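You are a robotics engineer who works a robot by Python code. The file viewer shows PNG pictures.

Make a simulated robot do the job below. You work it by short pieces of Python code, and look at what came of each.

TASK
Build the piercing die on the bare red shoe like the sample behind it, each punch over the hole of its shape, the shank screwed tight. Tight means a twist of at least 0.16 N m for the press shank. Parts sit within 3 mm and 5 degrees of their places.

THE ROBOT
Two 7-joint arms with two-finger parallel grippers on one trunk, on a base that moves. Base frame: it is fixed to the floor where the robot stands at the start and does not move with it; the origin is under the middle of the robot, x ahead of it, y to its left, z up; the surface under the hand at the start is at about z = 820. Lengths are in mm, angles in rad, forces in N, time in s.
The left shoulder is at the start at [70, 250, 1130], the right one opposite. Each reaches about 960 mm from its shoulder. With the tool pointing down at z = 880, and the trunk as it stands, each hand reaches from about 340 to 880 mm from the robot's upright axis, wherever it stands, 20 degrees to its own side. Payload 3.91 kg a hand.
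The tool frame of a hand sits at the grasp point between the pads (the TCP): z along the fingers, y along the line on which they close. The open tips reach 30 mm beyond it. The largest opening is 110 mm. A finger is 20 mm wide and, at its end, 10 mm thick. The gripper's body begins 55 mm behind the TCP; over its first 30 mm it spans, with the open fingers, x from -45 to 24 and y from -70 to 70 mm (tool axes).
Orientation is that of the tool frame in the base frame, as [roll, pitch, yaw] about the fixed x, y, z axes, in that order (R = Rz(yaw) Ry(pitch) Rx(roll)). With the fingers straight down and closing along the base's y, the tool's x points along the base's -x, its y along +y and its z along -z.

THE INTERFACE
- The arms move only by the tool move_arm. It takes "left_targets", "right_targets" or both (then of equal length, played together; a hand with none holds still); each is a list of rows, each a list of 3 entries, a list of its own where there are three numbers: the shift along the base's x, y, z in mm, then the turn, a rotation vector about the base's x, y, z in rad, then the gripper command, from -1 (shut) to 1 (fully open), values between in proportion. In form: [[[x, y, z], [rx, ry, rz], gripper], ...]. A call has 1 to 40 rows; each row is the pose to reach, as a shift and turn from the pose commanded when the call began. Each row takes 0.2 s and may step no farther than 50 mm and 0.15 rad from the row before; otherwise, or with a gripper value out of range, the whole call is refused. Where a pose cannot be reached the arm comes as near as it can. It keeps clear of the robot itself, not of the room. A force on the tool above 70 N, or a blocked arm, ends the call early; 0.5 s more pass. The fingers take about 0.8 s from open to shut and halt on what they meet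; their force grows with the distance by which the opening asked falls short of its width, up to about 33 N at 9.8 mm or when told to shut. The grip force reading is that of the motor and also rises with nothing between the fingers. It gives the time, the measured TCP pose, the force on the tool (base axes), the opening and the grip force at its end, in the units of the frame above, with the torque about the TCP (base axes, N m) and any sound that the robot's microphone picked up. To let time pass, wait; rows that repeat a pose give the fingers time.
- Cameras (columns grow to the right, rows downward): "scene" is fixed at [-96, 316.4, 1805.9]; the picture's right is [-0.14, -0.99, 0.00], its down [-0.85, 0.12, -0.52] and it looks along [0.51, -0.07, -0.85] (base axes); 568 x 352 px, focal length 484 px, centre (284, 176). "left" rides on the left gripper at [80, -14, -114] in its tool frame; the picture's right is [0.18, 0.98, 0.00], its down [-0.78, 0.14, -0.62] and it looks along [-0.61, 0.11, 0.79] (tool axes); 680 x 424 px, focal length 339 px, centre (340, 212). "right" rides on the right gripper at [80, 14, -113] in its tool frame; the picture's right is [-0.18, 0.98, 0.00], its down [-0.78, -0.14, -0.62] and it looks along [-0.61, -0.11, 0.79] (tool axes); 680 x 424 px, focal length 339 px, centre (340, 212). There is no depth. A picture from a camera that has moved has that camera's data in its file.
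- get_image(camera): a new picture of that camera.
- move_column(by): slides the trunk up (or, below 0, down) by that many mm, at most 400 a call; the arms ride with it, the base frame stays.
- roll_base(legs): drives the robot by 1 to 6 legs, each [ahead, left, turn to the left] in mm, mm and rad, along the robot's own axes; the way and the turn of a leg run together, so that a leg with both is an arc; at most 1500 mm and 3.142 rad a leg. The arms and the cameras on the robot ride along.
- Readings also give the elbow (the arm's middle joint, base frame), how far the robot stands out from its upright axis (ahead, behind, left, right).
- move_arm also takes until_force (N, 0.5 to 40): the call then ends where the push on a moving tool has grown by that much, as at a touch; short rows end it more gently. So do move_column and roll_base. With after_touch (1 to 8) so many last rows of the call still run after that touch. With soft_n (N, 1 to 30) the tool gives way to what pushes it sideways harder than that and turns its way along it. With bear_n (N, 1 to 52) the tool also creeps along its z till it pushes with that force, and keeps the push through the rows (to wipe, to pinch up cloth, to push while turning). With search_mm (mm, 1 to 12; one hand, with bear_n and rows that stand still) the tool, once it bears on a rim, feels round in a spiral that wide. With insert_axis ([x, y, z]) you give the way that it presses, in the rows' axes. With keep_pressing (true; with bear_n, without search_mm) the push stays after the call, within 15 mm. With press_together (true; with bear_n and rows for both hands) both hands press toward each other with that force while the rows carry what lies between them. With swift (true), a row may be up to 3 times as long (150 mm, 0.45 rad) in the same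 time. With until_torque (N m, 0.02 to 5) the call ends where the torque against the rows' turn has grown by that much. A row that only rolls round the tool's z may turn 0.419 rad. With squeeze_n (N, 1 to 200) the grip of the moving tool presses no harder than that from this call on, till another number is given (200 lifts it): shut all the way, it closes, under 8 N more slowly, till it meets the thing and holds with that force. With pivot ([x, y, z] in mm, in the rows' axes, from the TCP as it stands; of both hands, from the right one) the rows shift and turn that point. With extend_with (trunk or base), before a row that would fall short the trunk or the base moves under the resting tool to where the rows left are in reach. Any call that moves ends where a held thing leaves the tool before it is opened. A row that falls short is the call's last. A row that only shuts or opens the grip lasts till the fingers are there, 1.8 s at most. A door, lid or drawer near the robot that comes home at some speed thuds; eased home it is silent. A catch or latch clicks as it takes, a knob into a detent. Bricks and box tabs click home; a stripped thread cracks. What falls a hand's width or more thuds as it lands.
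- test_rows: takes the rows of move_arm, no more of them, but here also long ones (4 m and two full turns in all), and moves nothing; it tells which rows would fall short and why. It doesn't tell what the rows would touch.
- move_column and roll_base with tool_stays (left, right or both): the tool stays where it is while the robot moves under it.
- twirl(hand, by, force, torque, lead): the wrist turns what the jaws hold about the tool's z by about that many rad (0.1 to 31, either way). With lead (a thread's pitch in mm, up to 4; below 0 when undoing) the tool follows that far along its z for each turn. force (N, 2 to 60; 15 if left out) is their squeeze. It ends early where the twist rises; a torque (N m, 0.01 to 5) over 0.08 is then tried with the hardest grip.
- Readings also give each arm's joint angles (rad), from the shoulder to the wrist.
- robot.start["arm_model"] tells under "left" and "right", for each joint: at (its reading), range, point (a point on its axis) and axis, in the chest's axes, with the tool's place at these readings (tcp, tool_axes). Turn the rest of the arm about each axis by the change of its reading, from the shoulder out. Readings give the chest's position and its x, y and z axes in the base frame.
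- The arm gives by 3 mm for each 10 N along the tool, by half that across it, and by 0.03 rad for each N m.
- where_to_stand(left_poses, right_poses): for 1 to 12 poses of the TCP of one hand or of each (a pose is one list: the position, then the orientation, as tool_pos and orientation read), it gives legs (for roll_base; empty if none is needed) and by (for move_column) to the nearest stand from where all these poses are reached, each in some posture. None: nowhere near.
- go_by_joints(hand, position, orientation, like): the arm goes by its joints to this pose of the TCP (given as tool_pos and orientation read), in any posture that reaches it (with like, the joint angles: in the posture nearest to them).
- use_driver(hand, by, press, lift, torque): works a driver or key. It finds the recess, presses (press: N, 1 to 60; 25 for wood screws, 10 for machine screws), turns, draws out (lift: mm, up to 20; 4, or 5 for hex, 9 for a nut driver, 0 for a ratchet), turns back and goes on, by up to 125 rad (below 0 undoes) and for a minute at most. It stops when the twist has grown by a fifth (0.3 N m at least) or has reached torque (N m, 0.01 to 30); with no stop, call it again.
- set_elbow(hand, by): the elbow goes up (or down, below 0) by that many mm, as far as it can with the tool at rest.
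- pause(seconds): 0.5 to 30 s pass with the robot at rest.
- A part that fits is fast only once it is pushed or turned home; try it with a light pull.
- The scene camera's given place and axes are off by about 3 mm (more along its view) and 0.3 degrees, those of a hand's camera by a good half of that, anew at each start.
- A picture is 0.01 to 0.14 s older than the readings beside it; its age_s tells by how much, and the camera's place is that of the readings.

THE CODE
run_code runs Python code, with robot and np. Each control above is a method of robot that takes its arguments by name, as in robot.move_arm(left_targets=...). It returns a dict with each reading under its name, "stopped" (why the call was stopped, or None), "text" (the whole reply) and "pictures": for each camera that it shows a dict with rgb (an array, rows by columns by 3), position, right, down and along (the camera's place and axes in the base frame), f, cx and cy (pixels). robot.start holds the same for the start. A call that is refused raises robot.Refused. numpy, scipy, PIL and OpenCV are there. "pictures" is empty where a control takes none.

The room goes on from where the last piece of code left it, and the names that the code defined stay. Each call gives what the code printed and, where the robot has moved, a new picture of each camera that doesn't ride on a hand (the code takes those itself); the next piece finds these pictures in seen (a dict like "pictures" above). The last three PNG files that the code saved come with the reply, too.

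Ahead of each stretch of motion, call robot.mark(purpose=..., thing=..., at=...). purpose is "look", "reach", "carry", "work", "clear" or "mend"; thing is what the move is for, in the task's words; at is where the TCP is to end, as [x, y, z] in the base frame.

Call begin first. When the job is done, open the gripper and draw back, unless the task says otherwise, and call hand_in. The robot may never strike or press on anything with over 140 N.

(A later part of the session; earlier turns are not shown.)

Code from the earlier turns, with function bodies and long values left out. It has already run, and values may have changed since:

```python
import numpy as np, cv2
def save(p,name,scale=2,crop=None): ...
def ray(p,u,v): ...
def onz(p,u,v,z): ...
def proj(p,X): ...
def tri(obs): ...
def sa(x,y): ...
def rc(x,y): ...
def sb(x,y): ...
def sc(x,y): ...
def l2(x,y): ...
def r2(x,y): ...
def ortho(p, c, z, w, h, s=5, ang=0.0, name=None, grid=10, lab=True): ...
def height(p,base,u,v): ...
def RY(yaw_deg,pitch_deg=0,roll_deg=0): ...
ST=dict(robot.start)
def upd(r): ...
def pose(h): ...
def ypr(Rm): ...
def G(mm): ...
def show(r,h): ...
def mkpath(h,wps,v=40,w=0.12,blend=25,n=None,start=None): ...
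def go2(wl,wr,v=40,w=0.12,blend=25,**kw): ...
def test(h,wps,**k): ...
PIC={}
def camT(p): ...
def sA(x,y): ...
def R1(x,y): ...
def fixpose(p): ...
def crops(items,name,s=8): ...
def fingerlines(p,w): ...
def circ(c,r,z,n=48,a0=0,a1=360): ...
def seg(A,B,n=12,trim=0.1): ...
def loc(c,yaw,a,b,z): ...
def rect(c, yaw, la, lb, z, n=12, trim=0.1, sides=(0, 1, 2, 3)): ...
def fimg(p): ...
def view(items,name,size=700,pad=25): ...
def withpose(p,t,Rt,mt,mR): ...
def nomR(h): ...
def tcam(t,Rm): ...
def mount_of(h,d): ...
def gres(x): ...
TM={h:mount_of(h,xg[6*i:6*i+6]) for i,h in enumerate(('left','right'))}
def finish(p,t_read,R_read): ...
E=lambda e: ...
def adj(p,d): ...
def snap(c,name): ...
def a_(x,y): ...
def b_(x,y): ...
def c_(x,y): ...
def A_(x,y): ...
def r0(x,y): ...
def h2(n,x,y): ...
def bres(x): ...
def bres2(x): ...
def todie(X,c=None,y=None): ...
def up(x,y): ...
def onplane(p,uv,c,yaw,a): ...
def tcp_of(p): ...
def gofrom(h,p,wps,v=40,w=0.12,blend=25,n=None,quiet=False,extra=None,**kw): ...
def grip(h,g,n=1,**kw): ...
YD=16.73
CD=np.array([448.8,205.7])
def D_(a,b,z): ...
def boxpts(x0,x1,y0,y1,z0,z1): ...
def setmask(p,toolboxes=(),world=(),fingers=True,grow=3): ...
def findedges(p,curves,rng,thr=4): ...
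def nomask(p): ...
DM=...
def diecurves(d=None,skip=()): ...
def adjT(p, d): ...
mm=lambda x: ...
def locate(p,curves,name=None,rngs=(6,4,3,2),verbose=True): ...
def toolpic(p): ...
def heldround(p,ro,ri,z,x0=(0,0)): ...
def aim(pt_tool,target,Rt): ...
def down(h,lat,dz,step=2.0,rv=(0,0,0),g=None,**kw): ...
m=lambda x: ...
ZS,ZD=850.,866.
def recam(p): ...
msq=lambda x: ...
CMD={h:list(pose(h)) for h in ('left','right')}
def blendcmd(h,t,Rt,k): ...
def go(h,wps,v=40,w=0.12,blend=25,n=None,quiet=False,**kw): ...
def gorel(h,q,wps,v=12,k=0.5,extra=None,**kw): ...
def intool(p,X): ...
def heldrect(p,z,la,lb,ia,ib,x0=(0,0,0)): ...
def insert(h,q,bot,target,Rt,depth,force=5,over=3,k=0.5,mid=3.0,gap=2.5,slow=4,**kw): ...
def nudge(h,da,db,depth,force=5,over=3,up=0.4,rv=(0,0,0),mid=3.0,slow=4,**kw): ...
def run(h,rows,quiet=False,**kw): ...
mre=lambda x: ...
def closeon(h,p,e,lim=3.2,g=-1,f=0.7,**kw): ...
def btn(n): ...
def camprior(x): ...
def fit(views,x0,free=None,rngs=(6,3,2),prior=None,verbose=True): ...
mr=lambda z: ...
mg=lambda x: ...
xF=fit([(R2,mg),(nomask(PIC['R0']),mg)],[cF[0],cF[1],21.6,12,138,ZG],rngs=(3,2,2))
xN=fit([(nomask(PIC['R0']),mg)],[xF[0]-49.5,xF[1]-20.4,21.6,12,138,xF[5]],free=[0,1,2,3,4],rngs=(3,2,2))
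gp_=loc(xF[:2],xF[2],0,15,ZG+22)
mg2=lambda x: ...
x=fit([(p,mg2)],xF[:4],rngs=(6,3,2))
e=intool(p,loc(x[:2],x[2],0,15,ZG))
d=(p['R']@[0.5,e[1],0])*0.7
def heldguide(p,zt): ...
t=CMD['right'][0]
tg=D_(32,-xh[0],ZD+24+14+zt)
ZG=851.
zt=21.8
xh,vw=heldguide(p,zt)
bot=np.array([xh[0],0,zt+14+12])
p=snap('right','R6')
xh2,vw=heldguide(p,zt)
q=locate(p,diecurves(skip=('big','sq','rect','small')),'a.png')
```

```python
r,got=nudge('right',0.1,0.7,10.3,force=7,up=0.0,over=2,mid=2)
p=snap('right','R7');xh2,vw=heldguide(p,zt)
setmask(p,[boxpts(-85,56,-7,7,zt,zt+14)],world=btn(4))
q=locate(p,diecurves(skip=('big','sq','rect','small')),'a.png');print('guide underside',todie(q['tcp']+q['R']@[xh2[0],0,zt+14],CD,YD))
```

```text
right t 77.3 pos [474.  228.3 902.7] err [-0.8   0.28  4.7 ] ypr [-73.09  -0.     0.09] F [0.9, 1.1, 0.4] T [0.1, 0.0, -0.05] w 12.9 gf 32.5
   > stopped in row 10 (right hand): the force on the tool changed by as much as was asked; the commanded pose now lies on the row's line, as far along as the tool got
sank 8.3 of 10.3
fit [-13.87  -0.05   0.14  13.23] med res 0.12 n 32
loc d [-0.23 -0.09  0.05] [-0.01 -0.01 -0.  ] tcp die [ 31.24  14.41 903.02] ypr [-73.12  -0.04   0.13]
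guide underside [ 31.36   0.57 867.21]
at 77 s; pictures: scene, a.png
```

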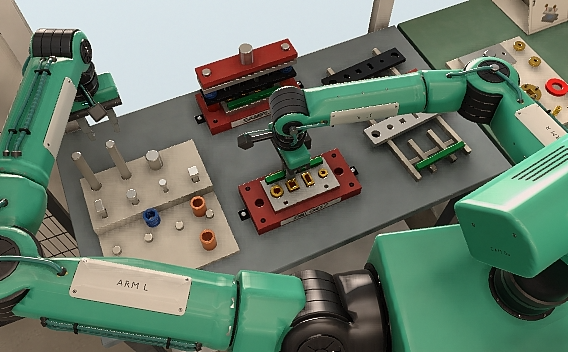

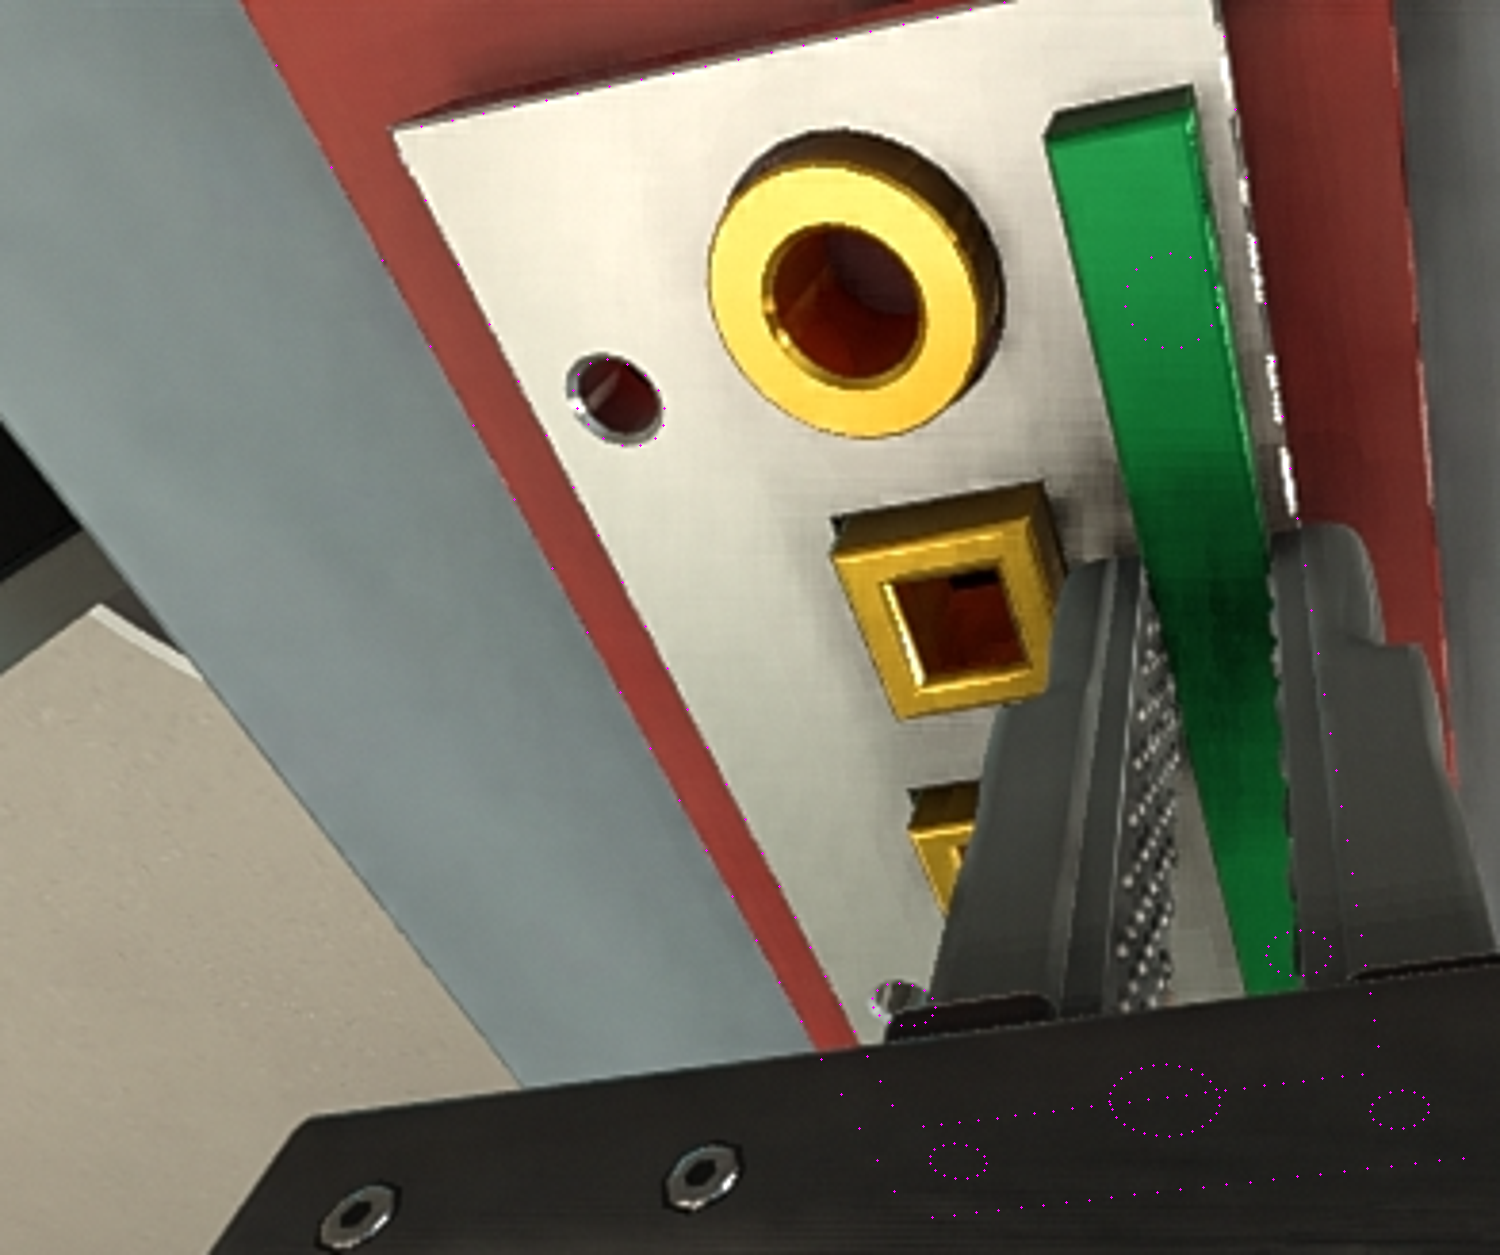

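```python
robot.mark(purpose="clear",thing="green strip guide",at=pose('right')[0].tolist())
r=grip('right',G(19))
p=snap('right','R8');setmask(p,[boxpts(-85,56,-7,7,zt,zt+14)],world=btn(4))
q=locate(p,diecurves(skip=('big','sq','rect','small')))
setmask(q)
mgd=lambda x:rect(D_(x[0],x[1],0),YD+x[2],13.2,138,x[3],30,0.04,sides=(0,2))+rect(D_(x[0],x[1],0),YD+x[2],13.2,138,x[3],8,0.15,sides=(1,))
fit([(q,mgd)],[31.5,0.5,0,880.5],free=[0,1,2],rngs=(4,3,2))
t=CMD['right'][0];gp_=loc(xN[:2]+np.array([-0.3,0.5]),xN[2],0,15,ZG+21.5)
robot.mark(purpose="reach",thing="second green strip guide",at=gp_.tolist())
r=go('right',[(t+[0,0,40],None,G(20)),(gp_+[0,0,55],RY(xN[2]-90),G(30)),(gp_,RY(xN[2]-90),G(30))],blend=25)
p=snap('right','R9');setmask(p);print(p['t_read'],p['t_cam'])
x=fit([(p,mg2)],np.r_[xN[:3],14],rngs=(6,3,2));e=intool(p,loc(x[:2],x[2],0,15,ZG));print(e,ypr(p['R']))
view([(p,mg2(x))],'a.png',size=1100,pad=70)
```

```text
right t 78.0 pos [474.  227.7 902. ] err [-0.64 -0.38 -0.7 ] ypr [-73.09  -0.06   0.32] F [3.7, 3.1, 0.3] T [0.05, -0.08, -0.03] w 18.6 gf 0.1
loc d [-0.39  0.77  1.29] [-0.01  0.01 -0.01] tcp die [ 30.58  14.5  903.56] ypr [-73.15  -0.08   0.33]
fit [ 31.24   0.43  -0.   880.5 ] med res 0.13 n 38
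right t 81.2 pos [ 485.3 -128.1  873.2] err [-0.77 -2.1   0.7 ] ypr [-67.93  -0.06  -0.09] F [-0.7, 0.1, 1.0] T [0.02, 0.0, -0.03] w 29.9 gf 0.0
[ 485.3 -128.1  873.2] [ 484.75 -127.41  872.  ]
fit [ 490.09 -139.27   22.03   13.2 ] med res 0.11 n 56
[ 2.41  0.43 21.6 ] [-67.99  -0.05  -0.14]
at 81 s; pictures: scene, a.png
```

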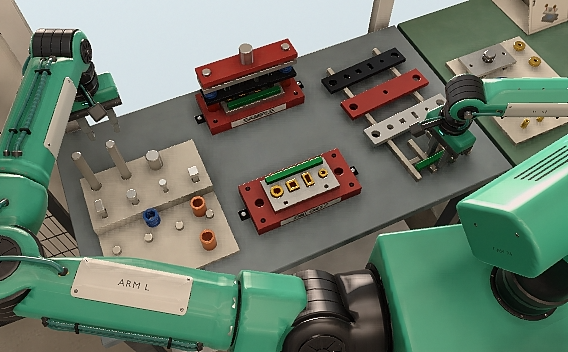

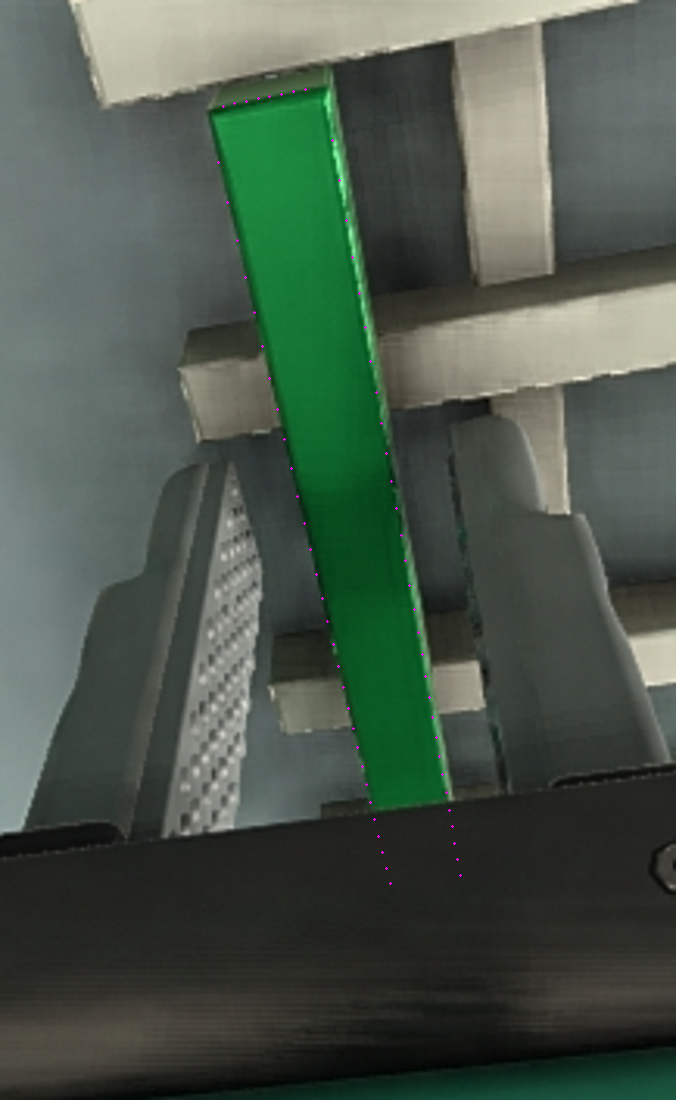

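```python
d=(p['R']@[1.5,e[1],0])*0.7
r=run('right',[[[d[0],d[1],1.3],[0,0,0],-1]])
p=snap('right','R10');zt=intool(p,[x[0],x[1],ZG])[2];print('top in tool',zt,p['t_read'],p['t_cam'])
assert 11<ST['right_grip_width']<16
xh,vw=heldguide(p,zt)
t=CMD['right'][0];tg=D_(-32,-xh[0],ZD+21+14+zt)
robot.mark(purpose="carry",thing="second green strip guide",at=D_(-32,15,903).tolist())
r=go('right',[(t+[0,0,60],None,-1),(tg+[0,0,18],RY(YD-90),-1),(tg,RY(YD-90),-1)],blend=30)
p=snap('right','R11');xh,vw=heldguide(p,zt)
def gbox(a): return np.concatenate(rect(D_(a,0,0),YD,14,140,880.5,2,0)+rect(D_(a,0,0),YD,14,140,866,2,0))
setmask(p,[boxpts(-85,56,-7,7,zt,zt+14)],world=btn(4)+[gbox(32)])
q=locate(p,diecurves(skip=('big','sq','rect','small')),'a.png')
```

```text
right t 82.0 pos [ 485.5 -126.8  873.4] err [-0.43 -1.82 -0.42] ypr [-67.93  -0.06  -0.09] F [-1.1, 0.6, -1.0] T [-0.02, -0.01, 0.02] w 12.7 gf 32.6
top in tool 22.289536108703636 [ 485.5 -126.8  873.4] [ 485.16 -125.53  873.2 ]
fit [-13.27   0.1   -0.24  13.09] med res 0.12 n 36
right t 85.0 pos [414.4 208.7 924.9] err [ 0.06 -0.49  1.61] ypr [-73.32   0.23   0.09] F [0.4, -0.1, -0.5] T [0.0, 0.02, 0.0] w 12.7 gf 33.3
fit [-14.43   0.1   -0.13  12.92] med res 0.12 n 33
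loc d [-0.03 -0.01 -0.3 ] [ 0.   -0.    0.01] tcp die [-32.42  12.87 924.67] ypr [-73.24   0.17   0.06]
at 85 s; pictures: scene, a.png
```

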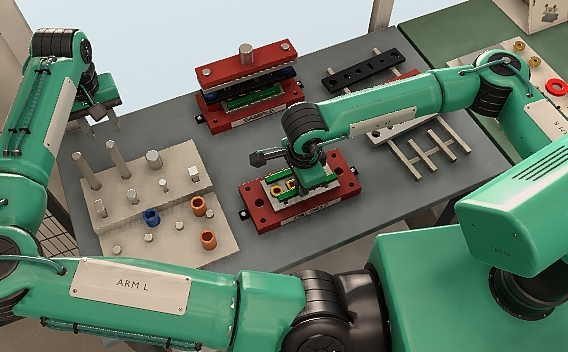

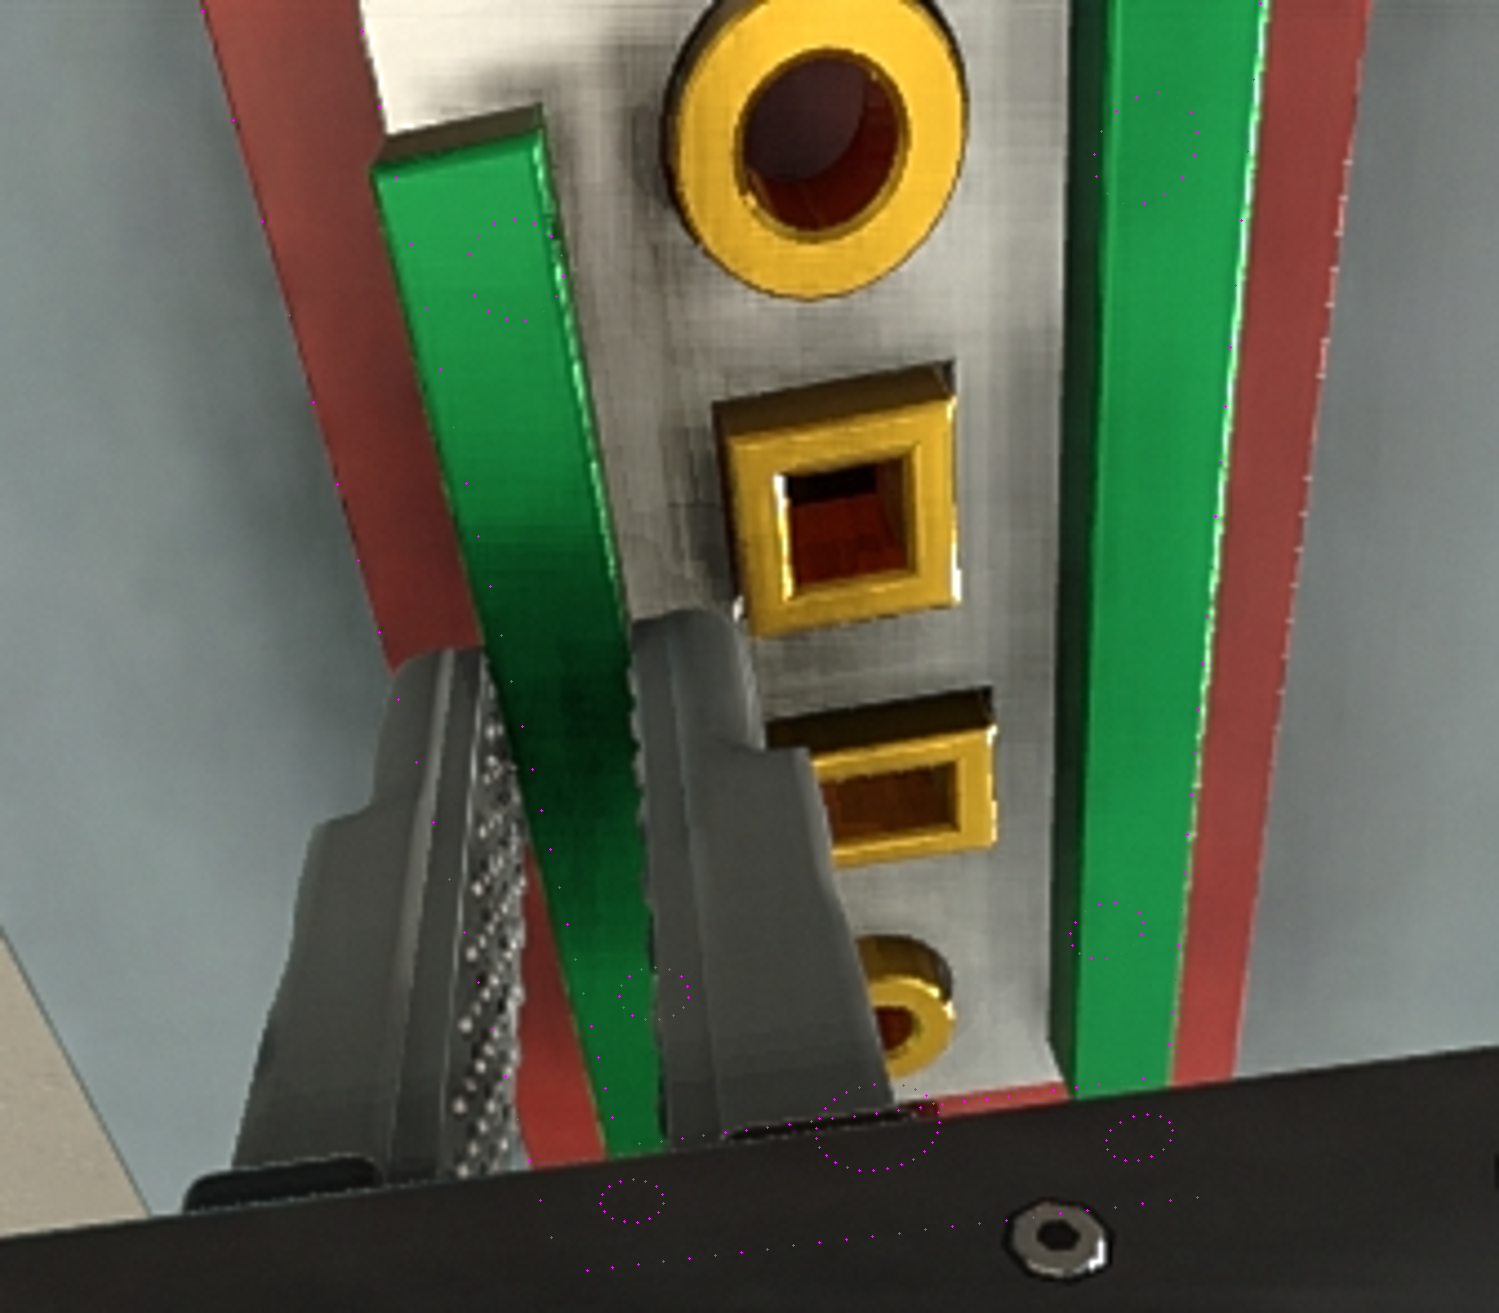

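```python
def btncurves(x=None):
    x=BT if x is None else x
    return ([circ(D_(x[0],57+x[1],0),13.5,x[8],36),circ(D_(x[0],57+x[1],0),8.2,x[8],30)]+rect(D_(x[2],19+x[3],0),YD,23.3,23.3,x[8],8,0.15)+rect(D_(x[2],19+x[3],0),YD,14,14,x[8],6,0.2)
      +rect(D_(x[4],-19+x[5],0),YD,30.4,17.8,x[8],8,0.15)+[circ(D_(x[6],-57+x[7],0),9.6,x[8],24),circ(D_(x[6],-57+x[7],0),5.1,x[8],16)])
p5=PIC['R5'];q5=locate(p5,diecurves(skip=('big','sq','rect','small')));setmask(q5,[boxpts(-85,56,-7,7,21.8,36)])
BT=np.r_[np.zeros(8),873.6]
print(fit([(q5,btncurves)],BT,free=[0,1,2,3],rngs=(4,3,2)))
p=PIC['R11'];setmask(p,[boxpts(-85,56,-7,7,zt,zt+14)],world=[gbox(32)])
dc=diecurves(skip=('big','sq','rect','small','PL','PR','pins'))
q=locate(p,dc+btncurves(),'a.png')
print('guide centre',todie(q['tcp']+q['R']@[xh[0],0,zt+14],CD,YD))
```

```text
loc d [0.28 0.94 0.49] [-0.01 -0.02 -0.04] tcp die [ 32.24  15.48 929.5 ] ypr [-72.91  -0.09   0.16]
fit [ -0.63   0.24   0.23   0.06   0.     0.     0.     0.   873.6 ] med res 0.32 n 116
[ -0.63   0.24   0.23   0.06   0.     0.     0.     0.   873.6 ]
loc d [ 0.4  -0.14  0.23] [-0.    0.02 -0.04] tcp die [-32.05  12.62 925.2 ] ypr [-73.28   0.17   0.04]
guide centre [-32.03  -1.91 888.96]
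at 85 s; pictures: a.png
```

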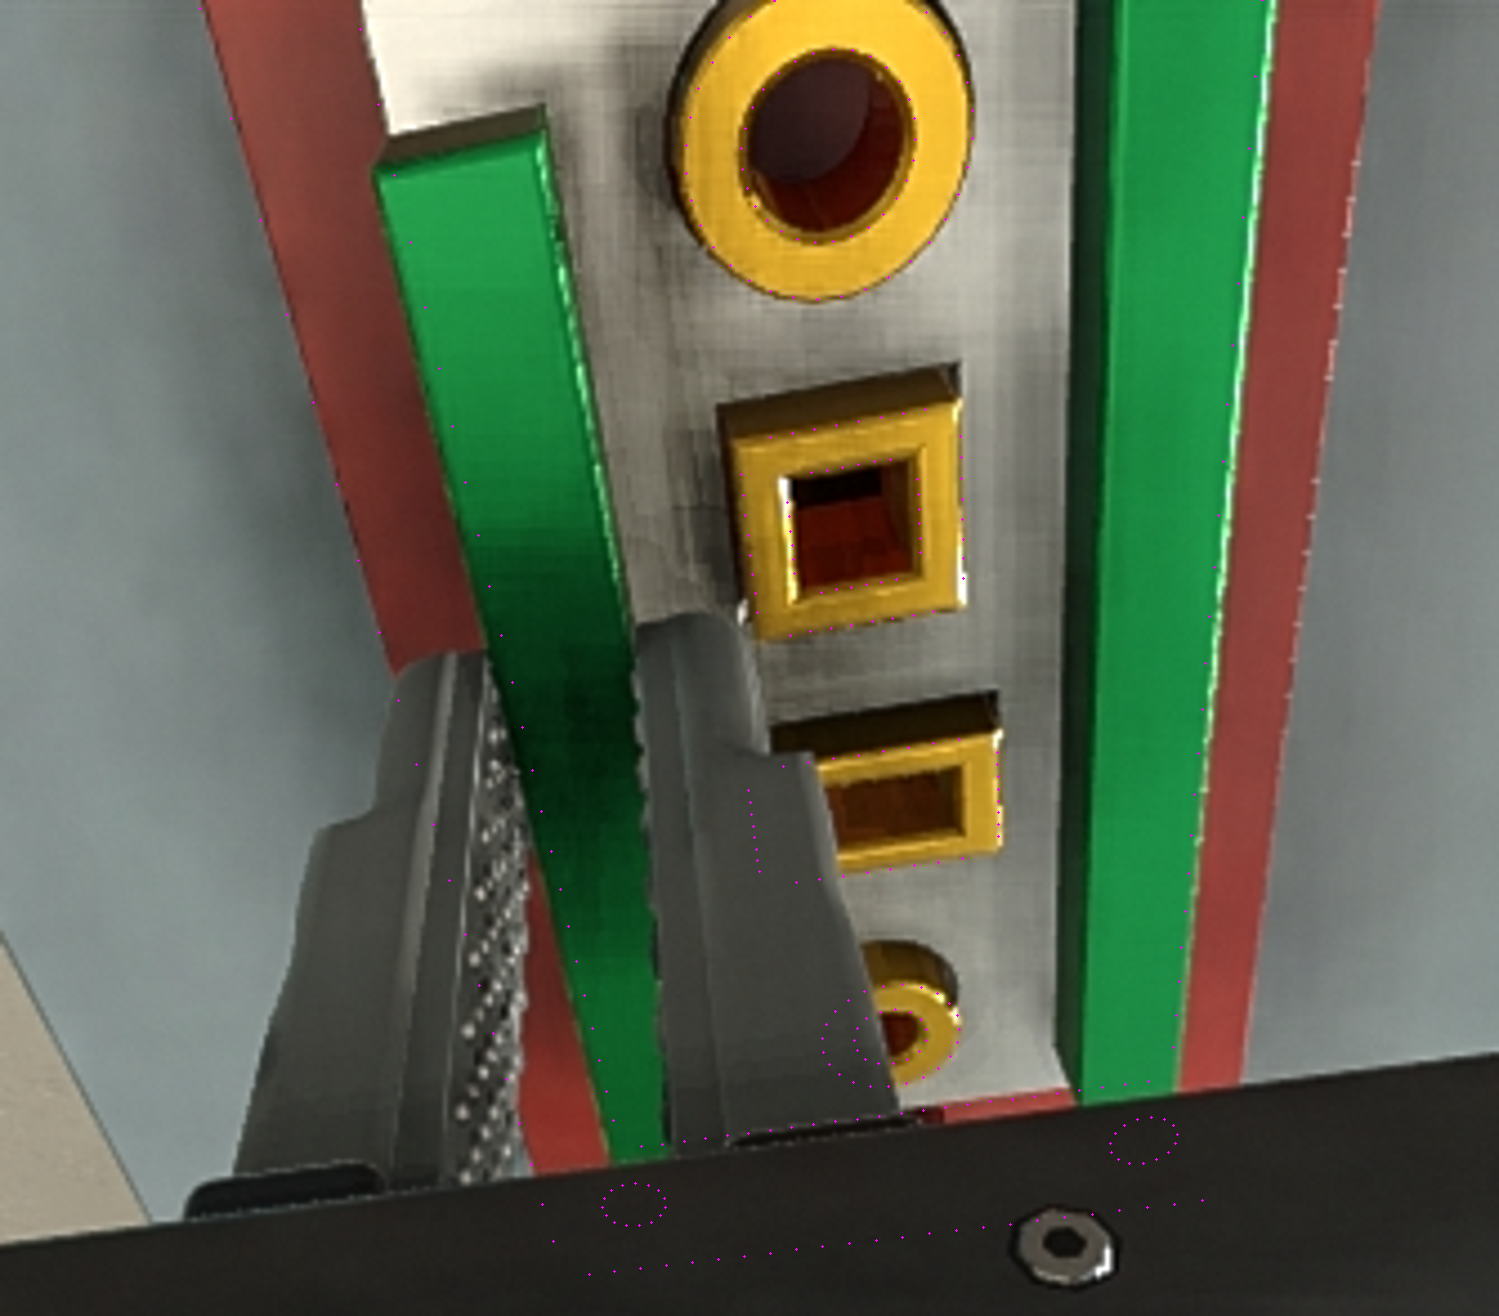

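```python
CMD['right'][0][0]-=0.3
bot=np.array([xh[0],0.05,zt+14+11])
r,got=insert('right',q,bot,D_(-32,0.6,ZD),RY(YD-90+xh[2]),11,k=0.8,force=6,over=2,mid=2)
p=snap('right','R12');xh2,vw=heldguide(p,zt)
setmask(p,[boxpts(-85,56,-7,7,zt,zt+14)],world=[gbox(32)])
q=locate(p,dc+btncurves(),'a.png');print('guide underside',todie(q['tcp']+q['R']@[xh2[0],0,zt+14],CD,YD))
```

```text
shift to entry [ -0.63   1.94 -10.61] turn [ 0.02 -0.02 -0.15]
right t 87.8 pos [413.8 210.5 904.8] err [ 0.4  -0.61  5.77] ypr [-73.43   0.17  -0.15] F [1.3, -0.7, 0.7] T [0.02, -0.01, 0.02] w 12.7 gf 32.6
   > stopped in row 11 (right hand): the force on the tool changed by as much as was asked; the commanded pose now lies on the row's line, as far along as the tool got
rows 11 went in about 9.5 of 11.0
fit [-14.42   0.09  -0.05  13.2 ] med res 0.20 n 33
loc d [-0.08  0.14 -0.33] [-0.    0.01 -0.03] tcp die [-32.13  15.21 903.76] ypr [-73.5    0.07  -0.13]
guide underside [-32.27   0.75 867.49]
at 88 s; pictures: scene, a.png
```

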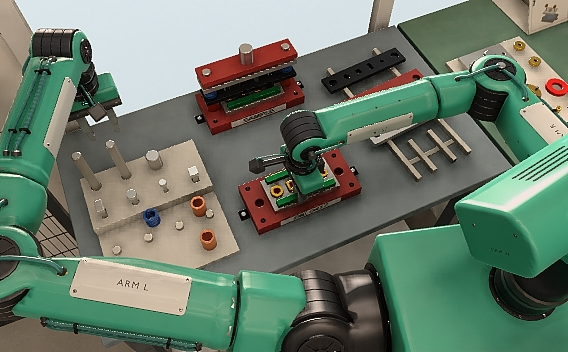

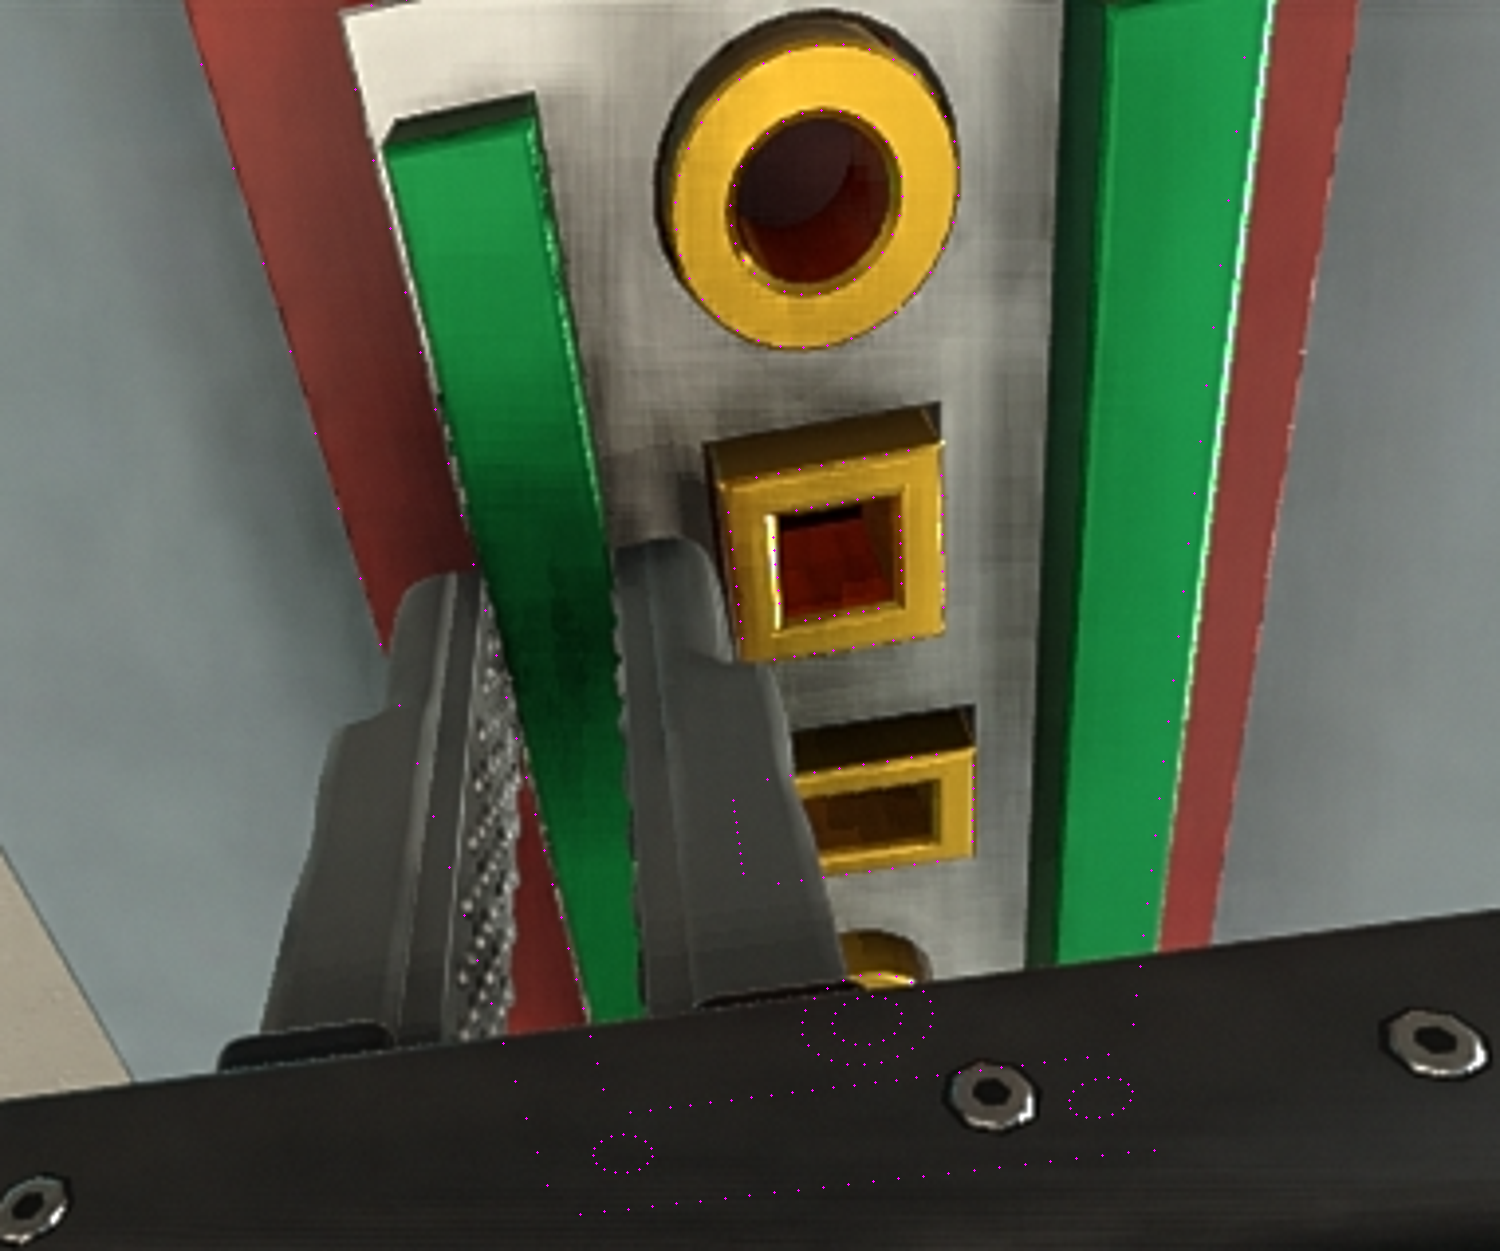

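```python
robot.mark(purpose="clear",thing="second green strip guide",at=pose('right')[0].tolist())
r=grip('right',G(17.5))
t=CMD['right'][0];hv=loc((787.5,-21.9),21.7,0,20,965)
test('right',[(t+[0,0,45],None,G(20)),(hv,RY(-68.3),G(70))])
robot.mark(purpose="reach",thing="black stripper plate",at=hv.tolist())
r=go('right',[(t+[0,0,48],None,G(20)),(hv,RY(-68.3),G(70))],blend=30)
p=snap('right','R13');save(p,'r.png',2)
p=snap('left','L27')
def cylsil(p,A,B,r,n=20,trim=0.08):
    A=np.array(A,float);B=np.array(B,float);ax=(B-A)/np.linalg.norm(B-A);c=np.array(p['position'])-A;c=c-ax*(c@ax);D=np.linalg.norm(c);c/=D;s=np.cross(ax,c)
    k=r/D;return [seg(A+r*(k*c+sg*np.sqrt(1-k*k)*s),B+r*(k*c+sg*np.sqrt(1-k*k)*s),n,trim) for sg in (-1,1)]
ZP=985.
mp=lambda x:[circ(x[:2],x[2],x[3],30,YD-80,YD+80)]+cylsil(p,[x[0],x[1],x[3]-2],[x[4],x[5],860],x[2])+[circ(x[4:6],x[2],860,12,YD+130,YD+230)]
xP2=fit([(p,mp)],[526,593.5,9.8,985,526,593.5],free=[0,1,2,4,5],rngs=(4,3,2))
xP1=fit([(p,mp)],[506,661,9.8,985,506,661],free=[0,1,2,4,5],rngs=(4,3,2))
view([(p,mp(xP2)+mp(xP1))],'a.png',size=1100)
```

```text
right t 88.5 pos [414.2 210.4 904.7] err [ 0.72 -0.59 -0.1 ] ypr [-73.43   0.29  -0.26] F [-0.4, -0.2, -0.7] T [-0.01, 0.0, 0.02] w 17.1 gf 0.1
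14 rows: every row is in reach
right t 92.7 pos [780.2  -1.3 962.7] err [ 0.09  2.02 -2.3 ] ypr [-68.27   0.29   0.03] F [-0.3, 0.2, -0.7] T [0.01, 0.0, 0.01] w 70.2 gf 0.1
fit [524.43 593.77   9.77 985.   522.67 593.88] med res 0.16 n 81
fit [504.33 660.62   9.92 985.   503.79 659.46] med res 0.22 n 76
at 93 s; pictures: scene, r.png, a.png
```

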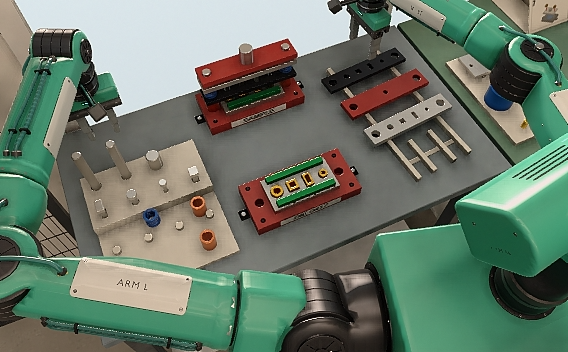

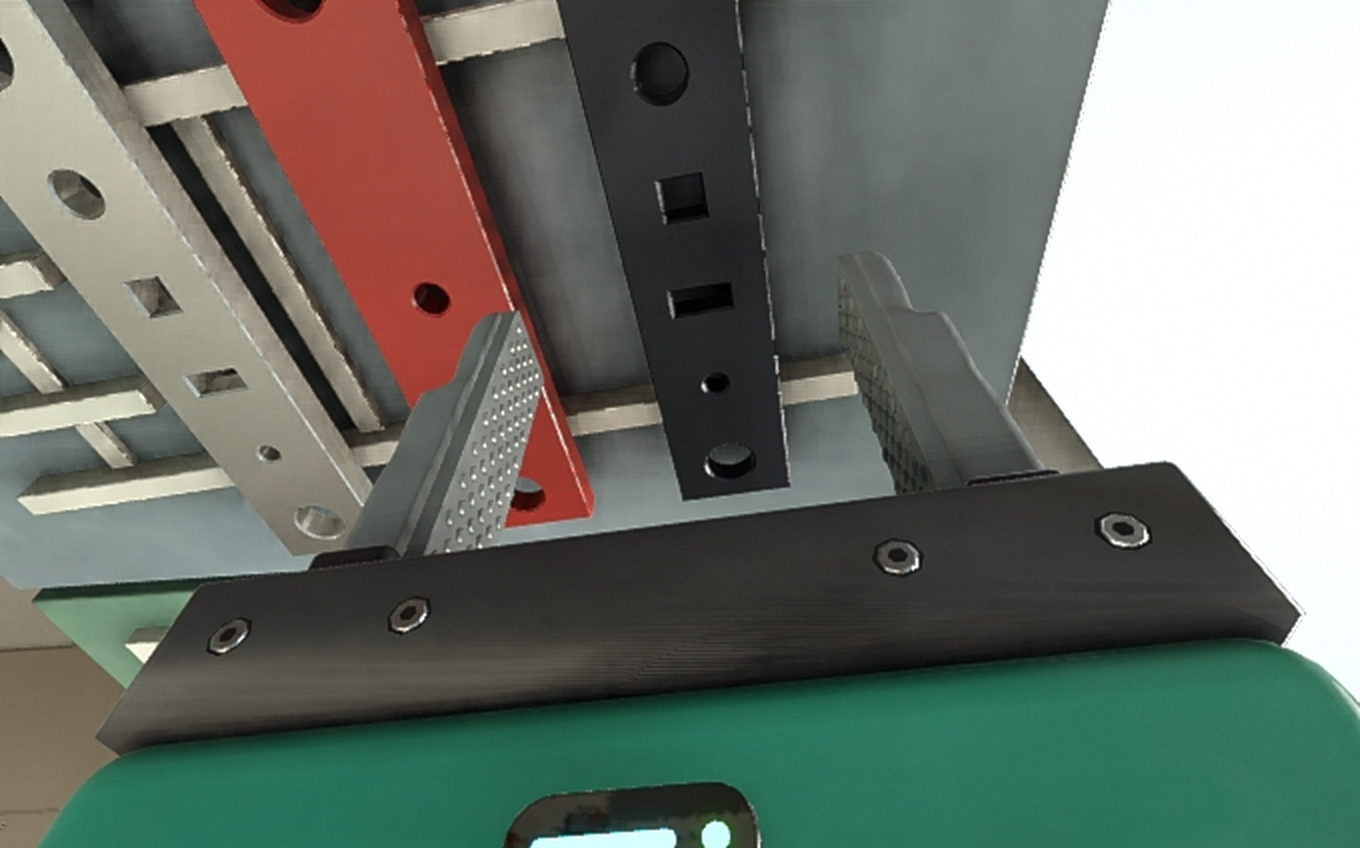

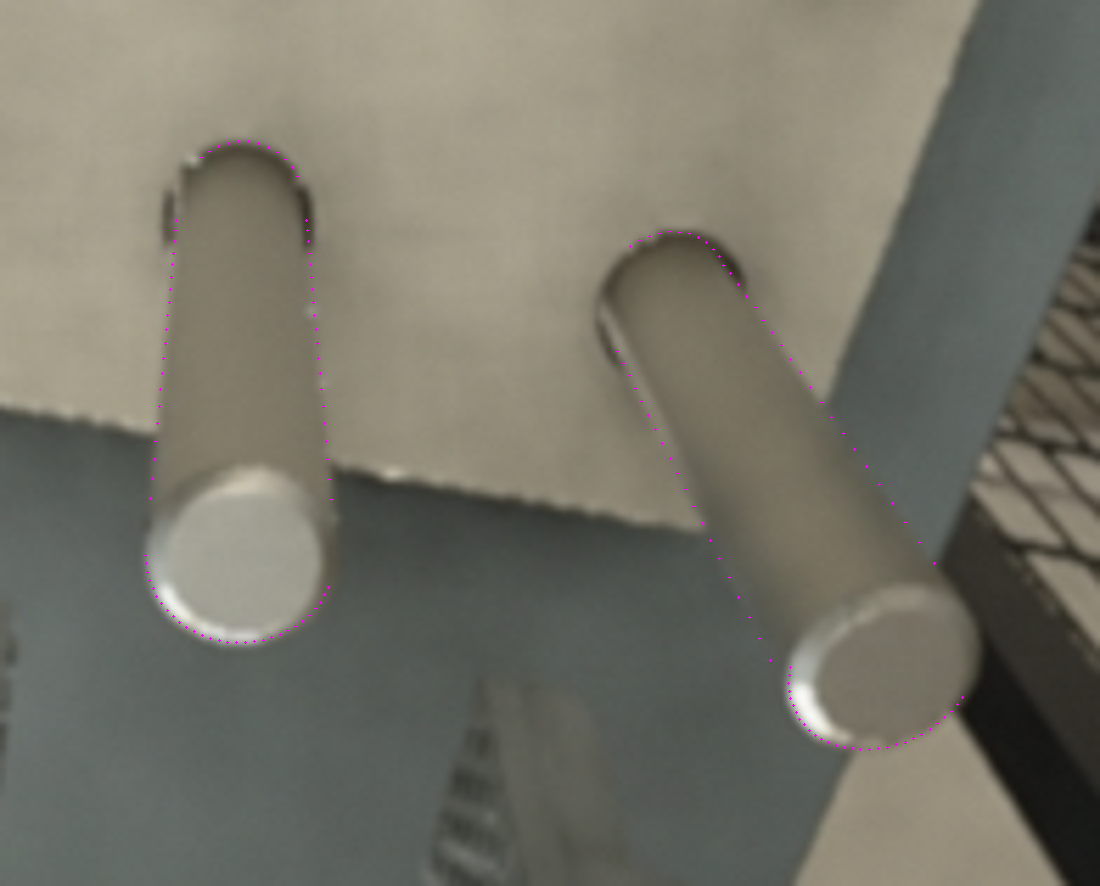

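```python
robot.mark(purpose="reach",thing="guide pillar",at=[524.4,593.8,960])
r=gorel('left',p,[((524.2,593.8,1020),RY(YD),G(36)),((524.2,593.8,960),RY(YD),G(34))],v=25,k=0.9)
p=snap('left','L28');setmask(p)
def pil(p): return lambda x:cylsil(p,[x[0],x[1],930],[x[0]+x[3],x[1]+x[4],860],x[2],24,0.02)+[circ(x[:2]+x[3:5],x[2]+1,860,12,YD+130,YD+230)]
x=fit([(p,pil(p))],[524.2,593.8,9.8,0,0],free=[0,1,2,4],rngs=(4,3,2));e=intool(p,[x[0],x[1],950]);print(e)
view([(p,pil(p)(x))],'a.png',size=1000,pad=90)
```

```text
left t 95.1 pos [523.7 593.5 962.2] err [-0.49 -0.32  2.3 ] ypr [16.76 -0.46 -0.26] F [-0.2, -0.4, -0.9] T [-0.04, 0.0, 0.03] w 34.6 gf 0.1
fit [525.63 594.96   9.85   0.     0.82] med res 0.20 n 54
[-1.67  0.4  12.83]
at 95 s; pictures: scene, a.png
```

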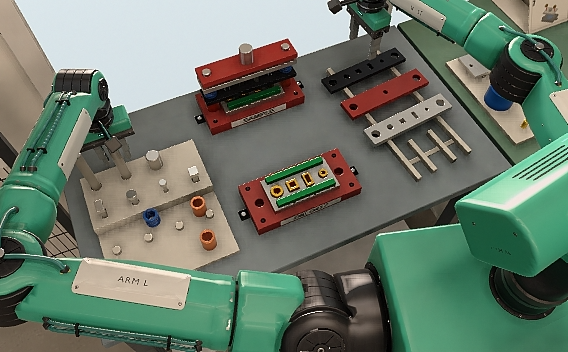

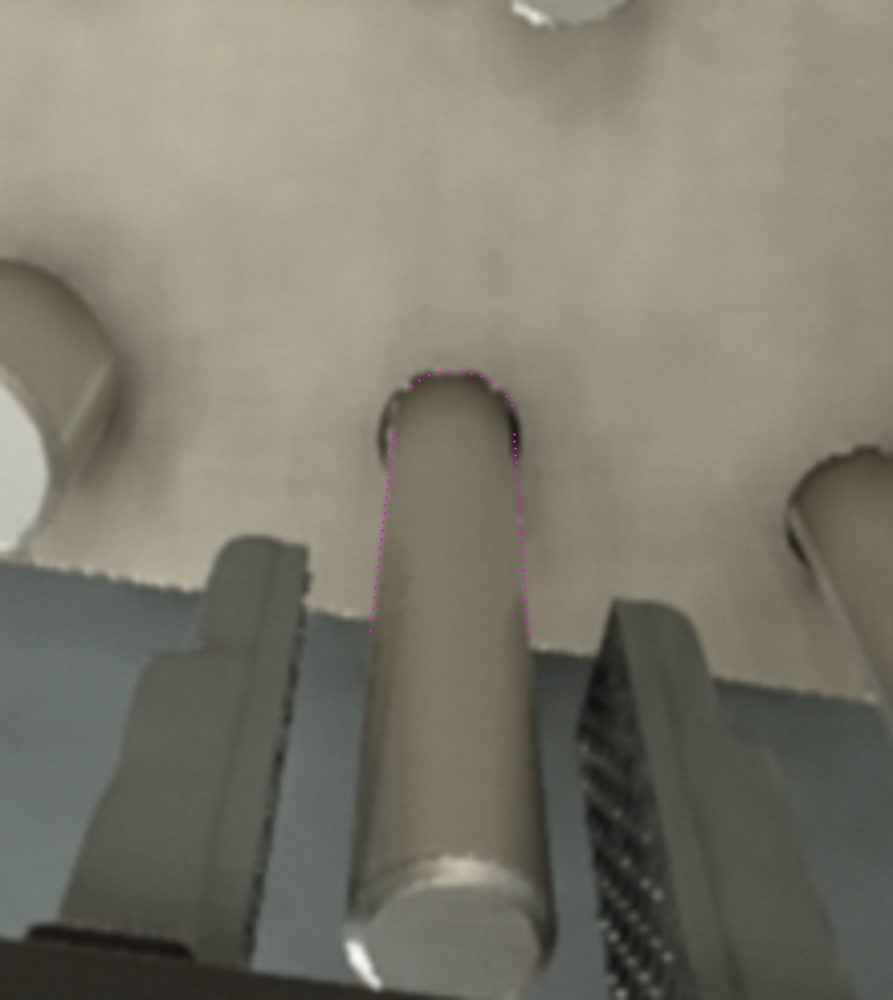

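```python
d=(p['R']@[-1.2,e[1],0])*0.7
r=run('left',[[[d[0],d[1],0],[0,0,0],-1]])
p=snap('left','L29');zp=intool(p,[x[0],x[1],ZP])[2];print('top in tool',zp,p['t_read'],p['t_cam'])
assert 17<ST['left_grip_width']<22
t=CMD['left'][0];tg=D_(0,-100,ZS+14+154+zp)
robot.mark(purpose="carry",thing="guide pillar",at=D_(0,-100,955).tolist())
r=go('left',[(t+[0,0,100],RY(YD),-1),(np.r_[tg[:2],t[2]+88],RY(YD),-1),(tg,RY(YD),-1)],blend=30)
p=snap('left','L30');save(p,'l.png',2)
```

```text
left t 95.6 pos [524.2 594.  961.8] err [-0.7  -0.32  1.83] ypr [16.76 -0.11  0.09] F [0.0, 0.7, 2.1] T [0.13, -0.04, -0.01] w 19.8 gf 33.0
top in tool -22.18871534079695 [524.2 594.  961.8] [524.3  594.38 963.83]
left t 99.6 pos [480.2 105.7 997. ] err [ 2.61 -4.23  1.19] ypr [16.76 -0.17  0.02] F [-0.1, -0.2, -3.4] T [0.01, 0.01, 0.0] w 19.8 gf 33.1
at 100 s; pictures: scene, l.png
```

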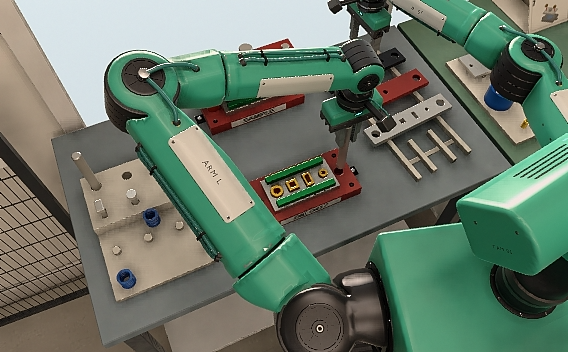

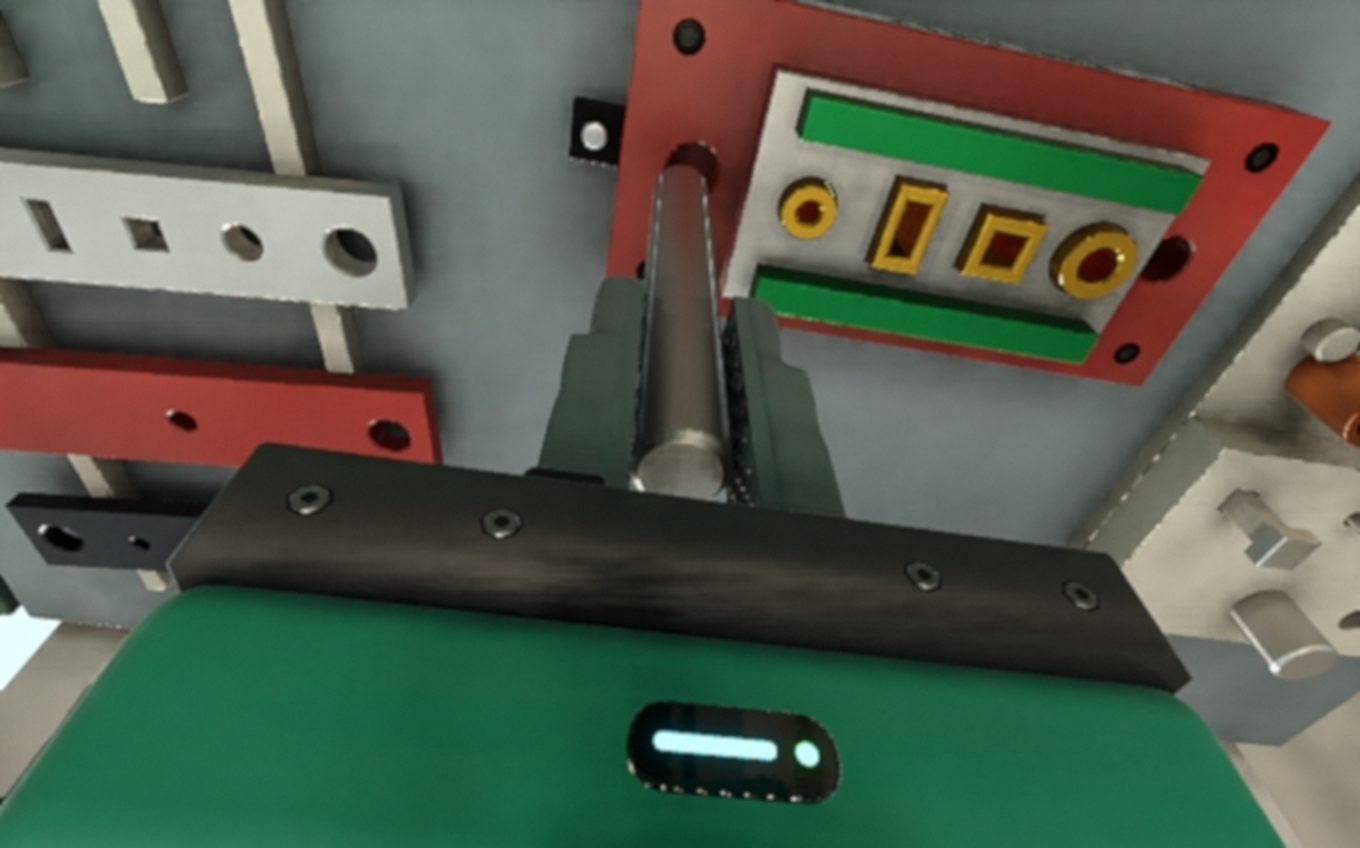

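```python
def heldpillar(p,zp,L=154):
    q=toolpic(p);setmask(p,fingers=False);q['mask']=p['mask']
    m=lambda x:cylsil(q,[x[0],x[1],zp+2],[x[2],x[3],zp+L-1.5],x[4],30,0.03)+[circ(x[2:4],x[4],zp+L-1.5,14,-60,50),circ(x[:2],8.3,zp,14,-70,60)]
    x=fit([(q,m)],[-0.5,0,-0.5,0,9.9],rngs=(4,3,2));return x,(q,m(x))
p=PIC['L30'];xh,vw=heldpillar(p,zp)
def lowcurves(skip=()):
    C=rect(CD,YD,DM['sa'],DM['sb'],ZS,24,0.04,sides=(1,2,3))+[circ(D_(a*44,b*110,0),5.6,ZS+0.5,16) for a in (-1,1) for b in (-1,1)]
    for b,n in ((1,'PL'),(-1,'PR')):
        if n not in skip: C+=[circ(D_(0,b*100,0),10.5,ZS,28)]
    if 'plate' not in skip: C+=rect(CD,YD,84,160,ZD,24,0.04,sides=(1,2,3))+btncurves()
    return C
setmask(p,[boxpts(-10,10,-10,10,zp,zp+154)],world=[gbox(32),gbox(-32)])
q=locate(p,lowcurves(skip=('PL',)),'a.png');view([vw],'b.png',size=1000)
bot=np.array([xh[2],xh[3],zp+154]);print('foot',todie(q['tcp']+q['R']@bot,CD,YD))
```

```text
fit [-0.33 -0.18 -2.19 -0.18  9.6 ] med res 0.20 n 82
loc d [-0.6   0.64  0.12] [0.01 0.01 0.  ] tcp die [   1.37 -103.95  997.06] ypr [16.81 -0.19 -0.07]
foot [   3.12 -104.29  865.25]
at 100 s; pictures: a.png, b.png
```

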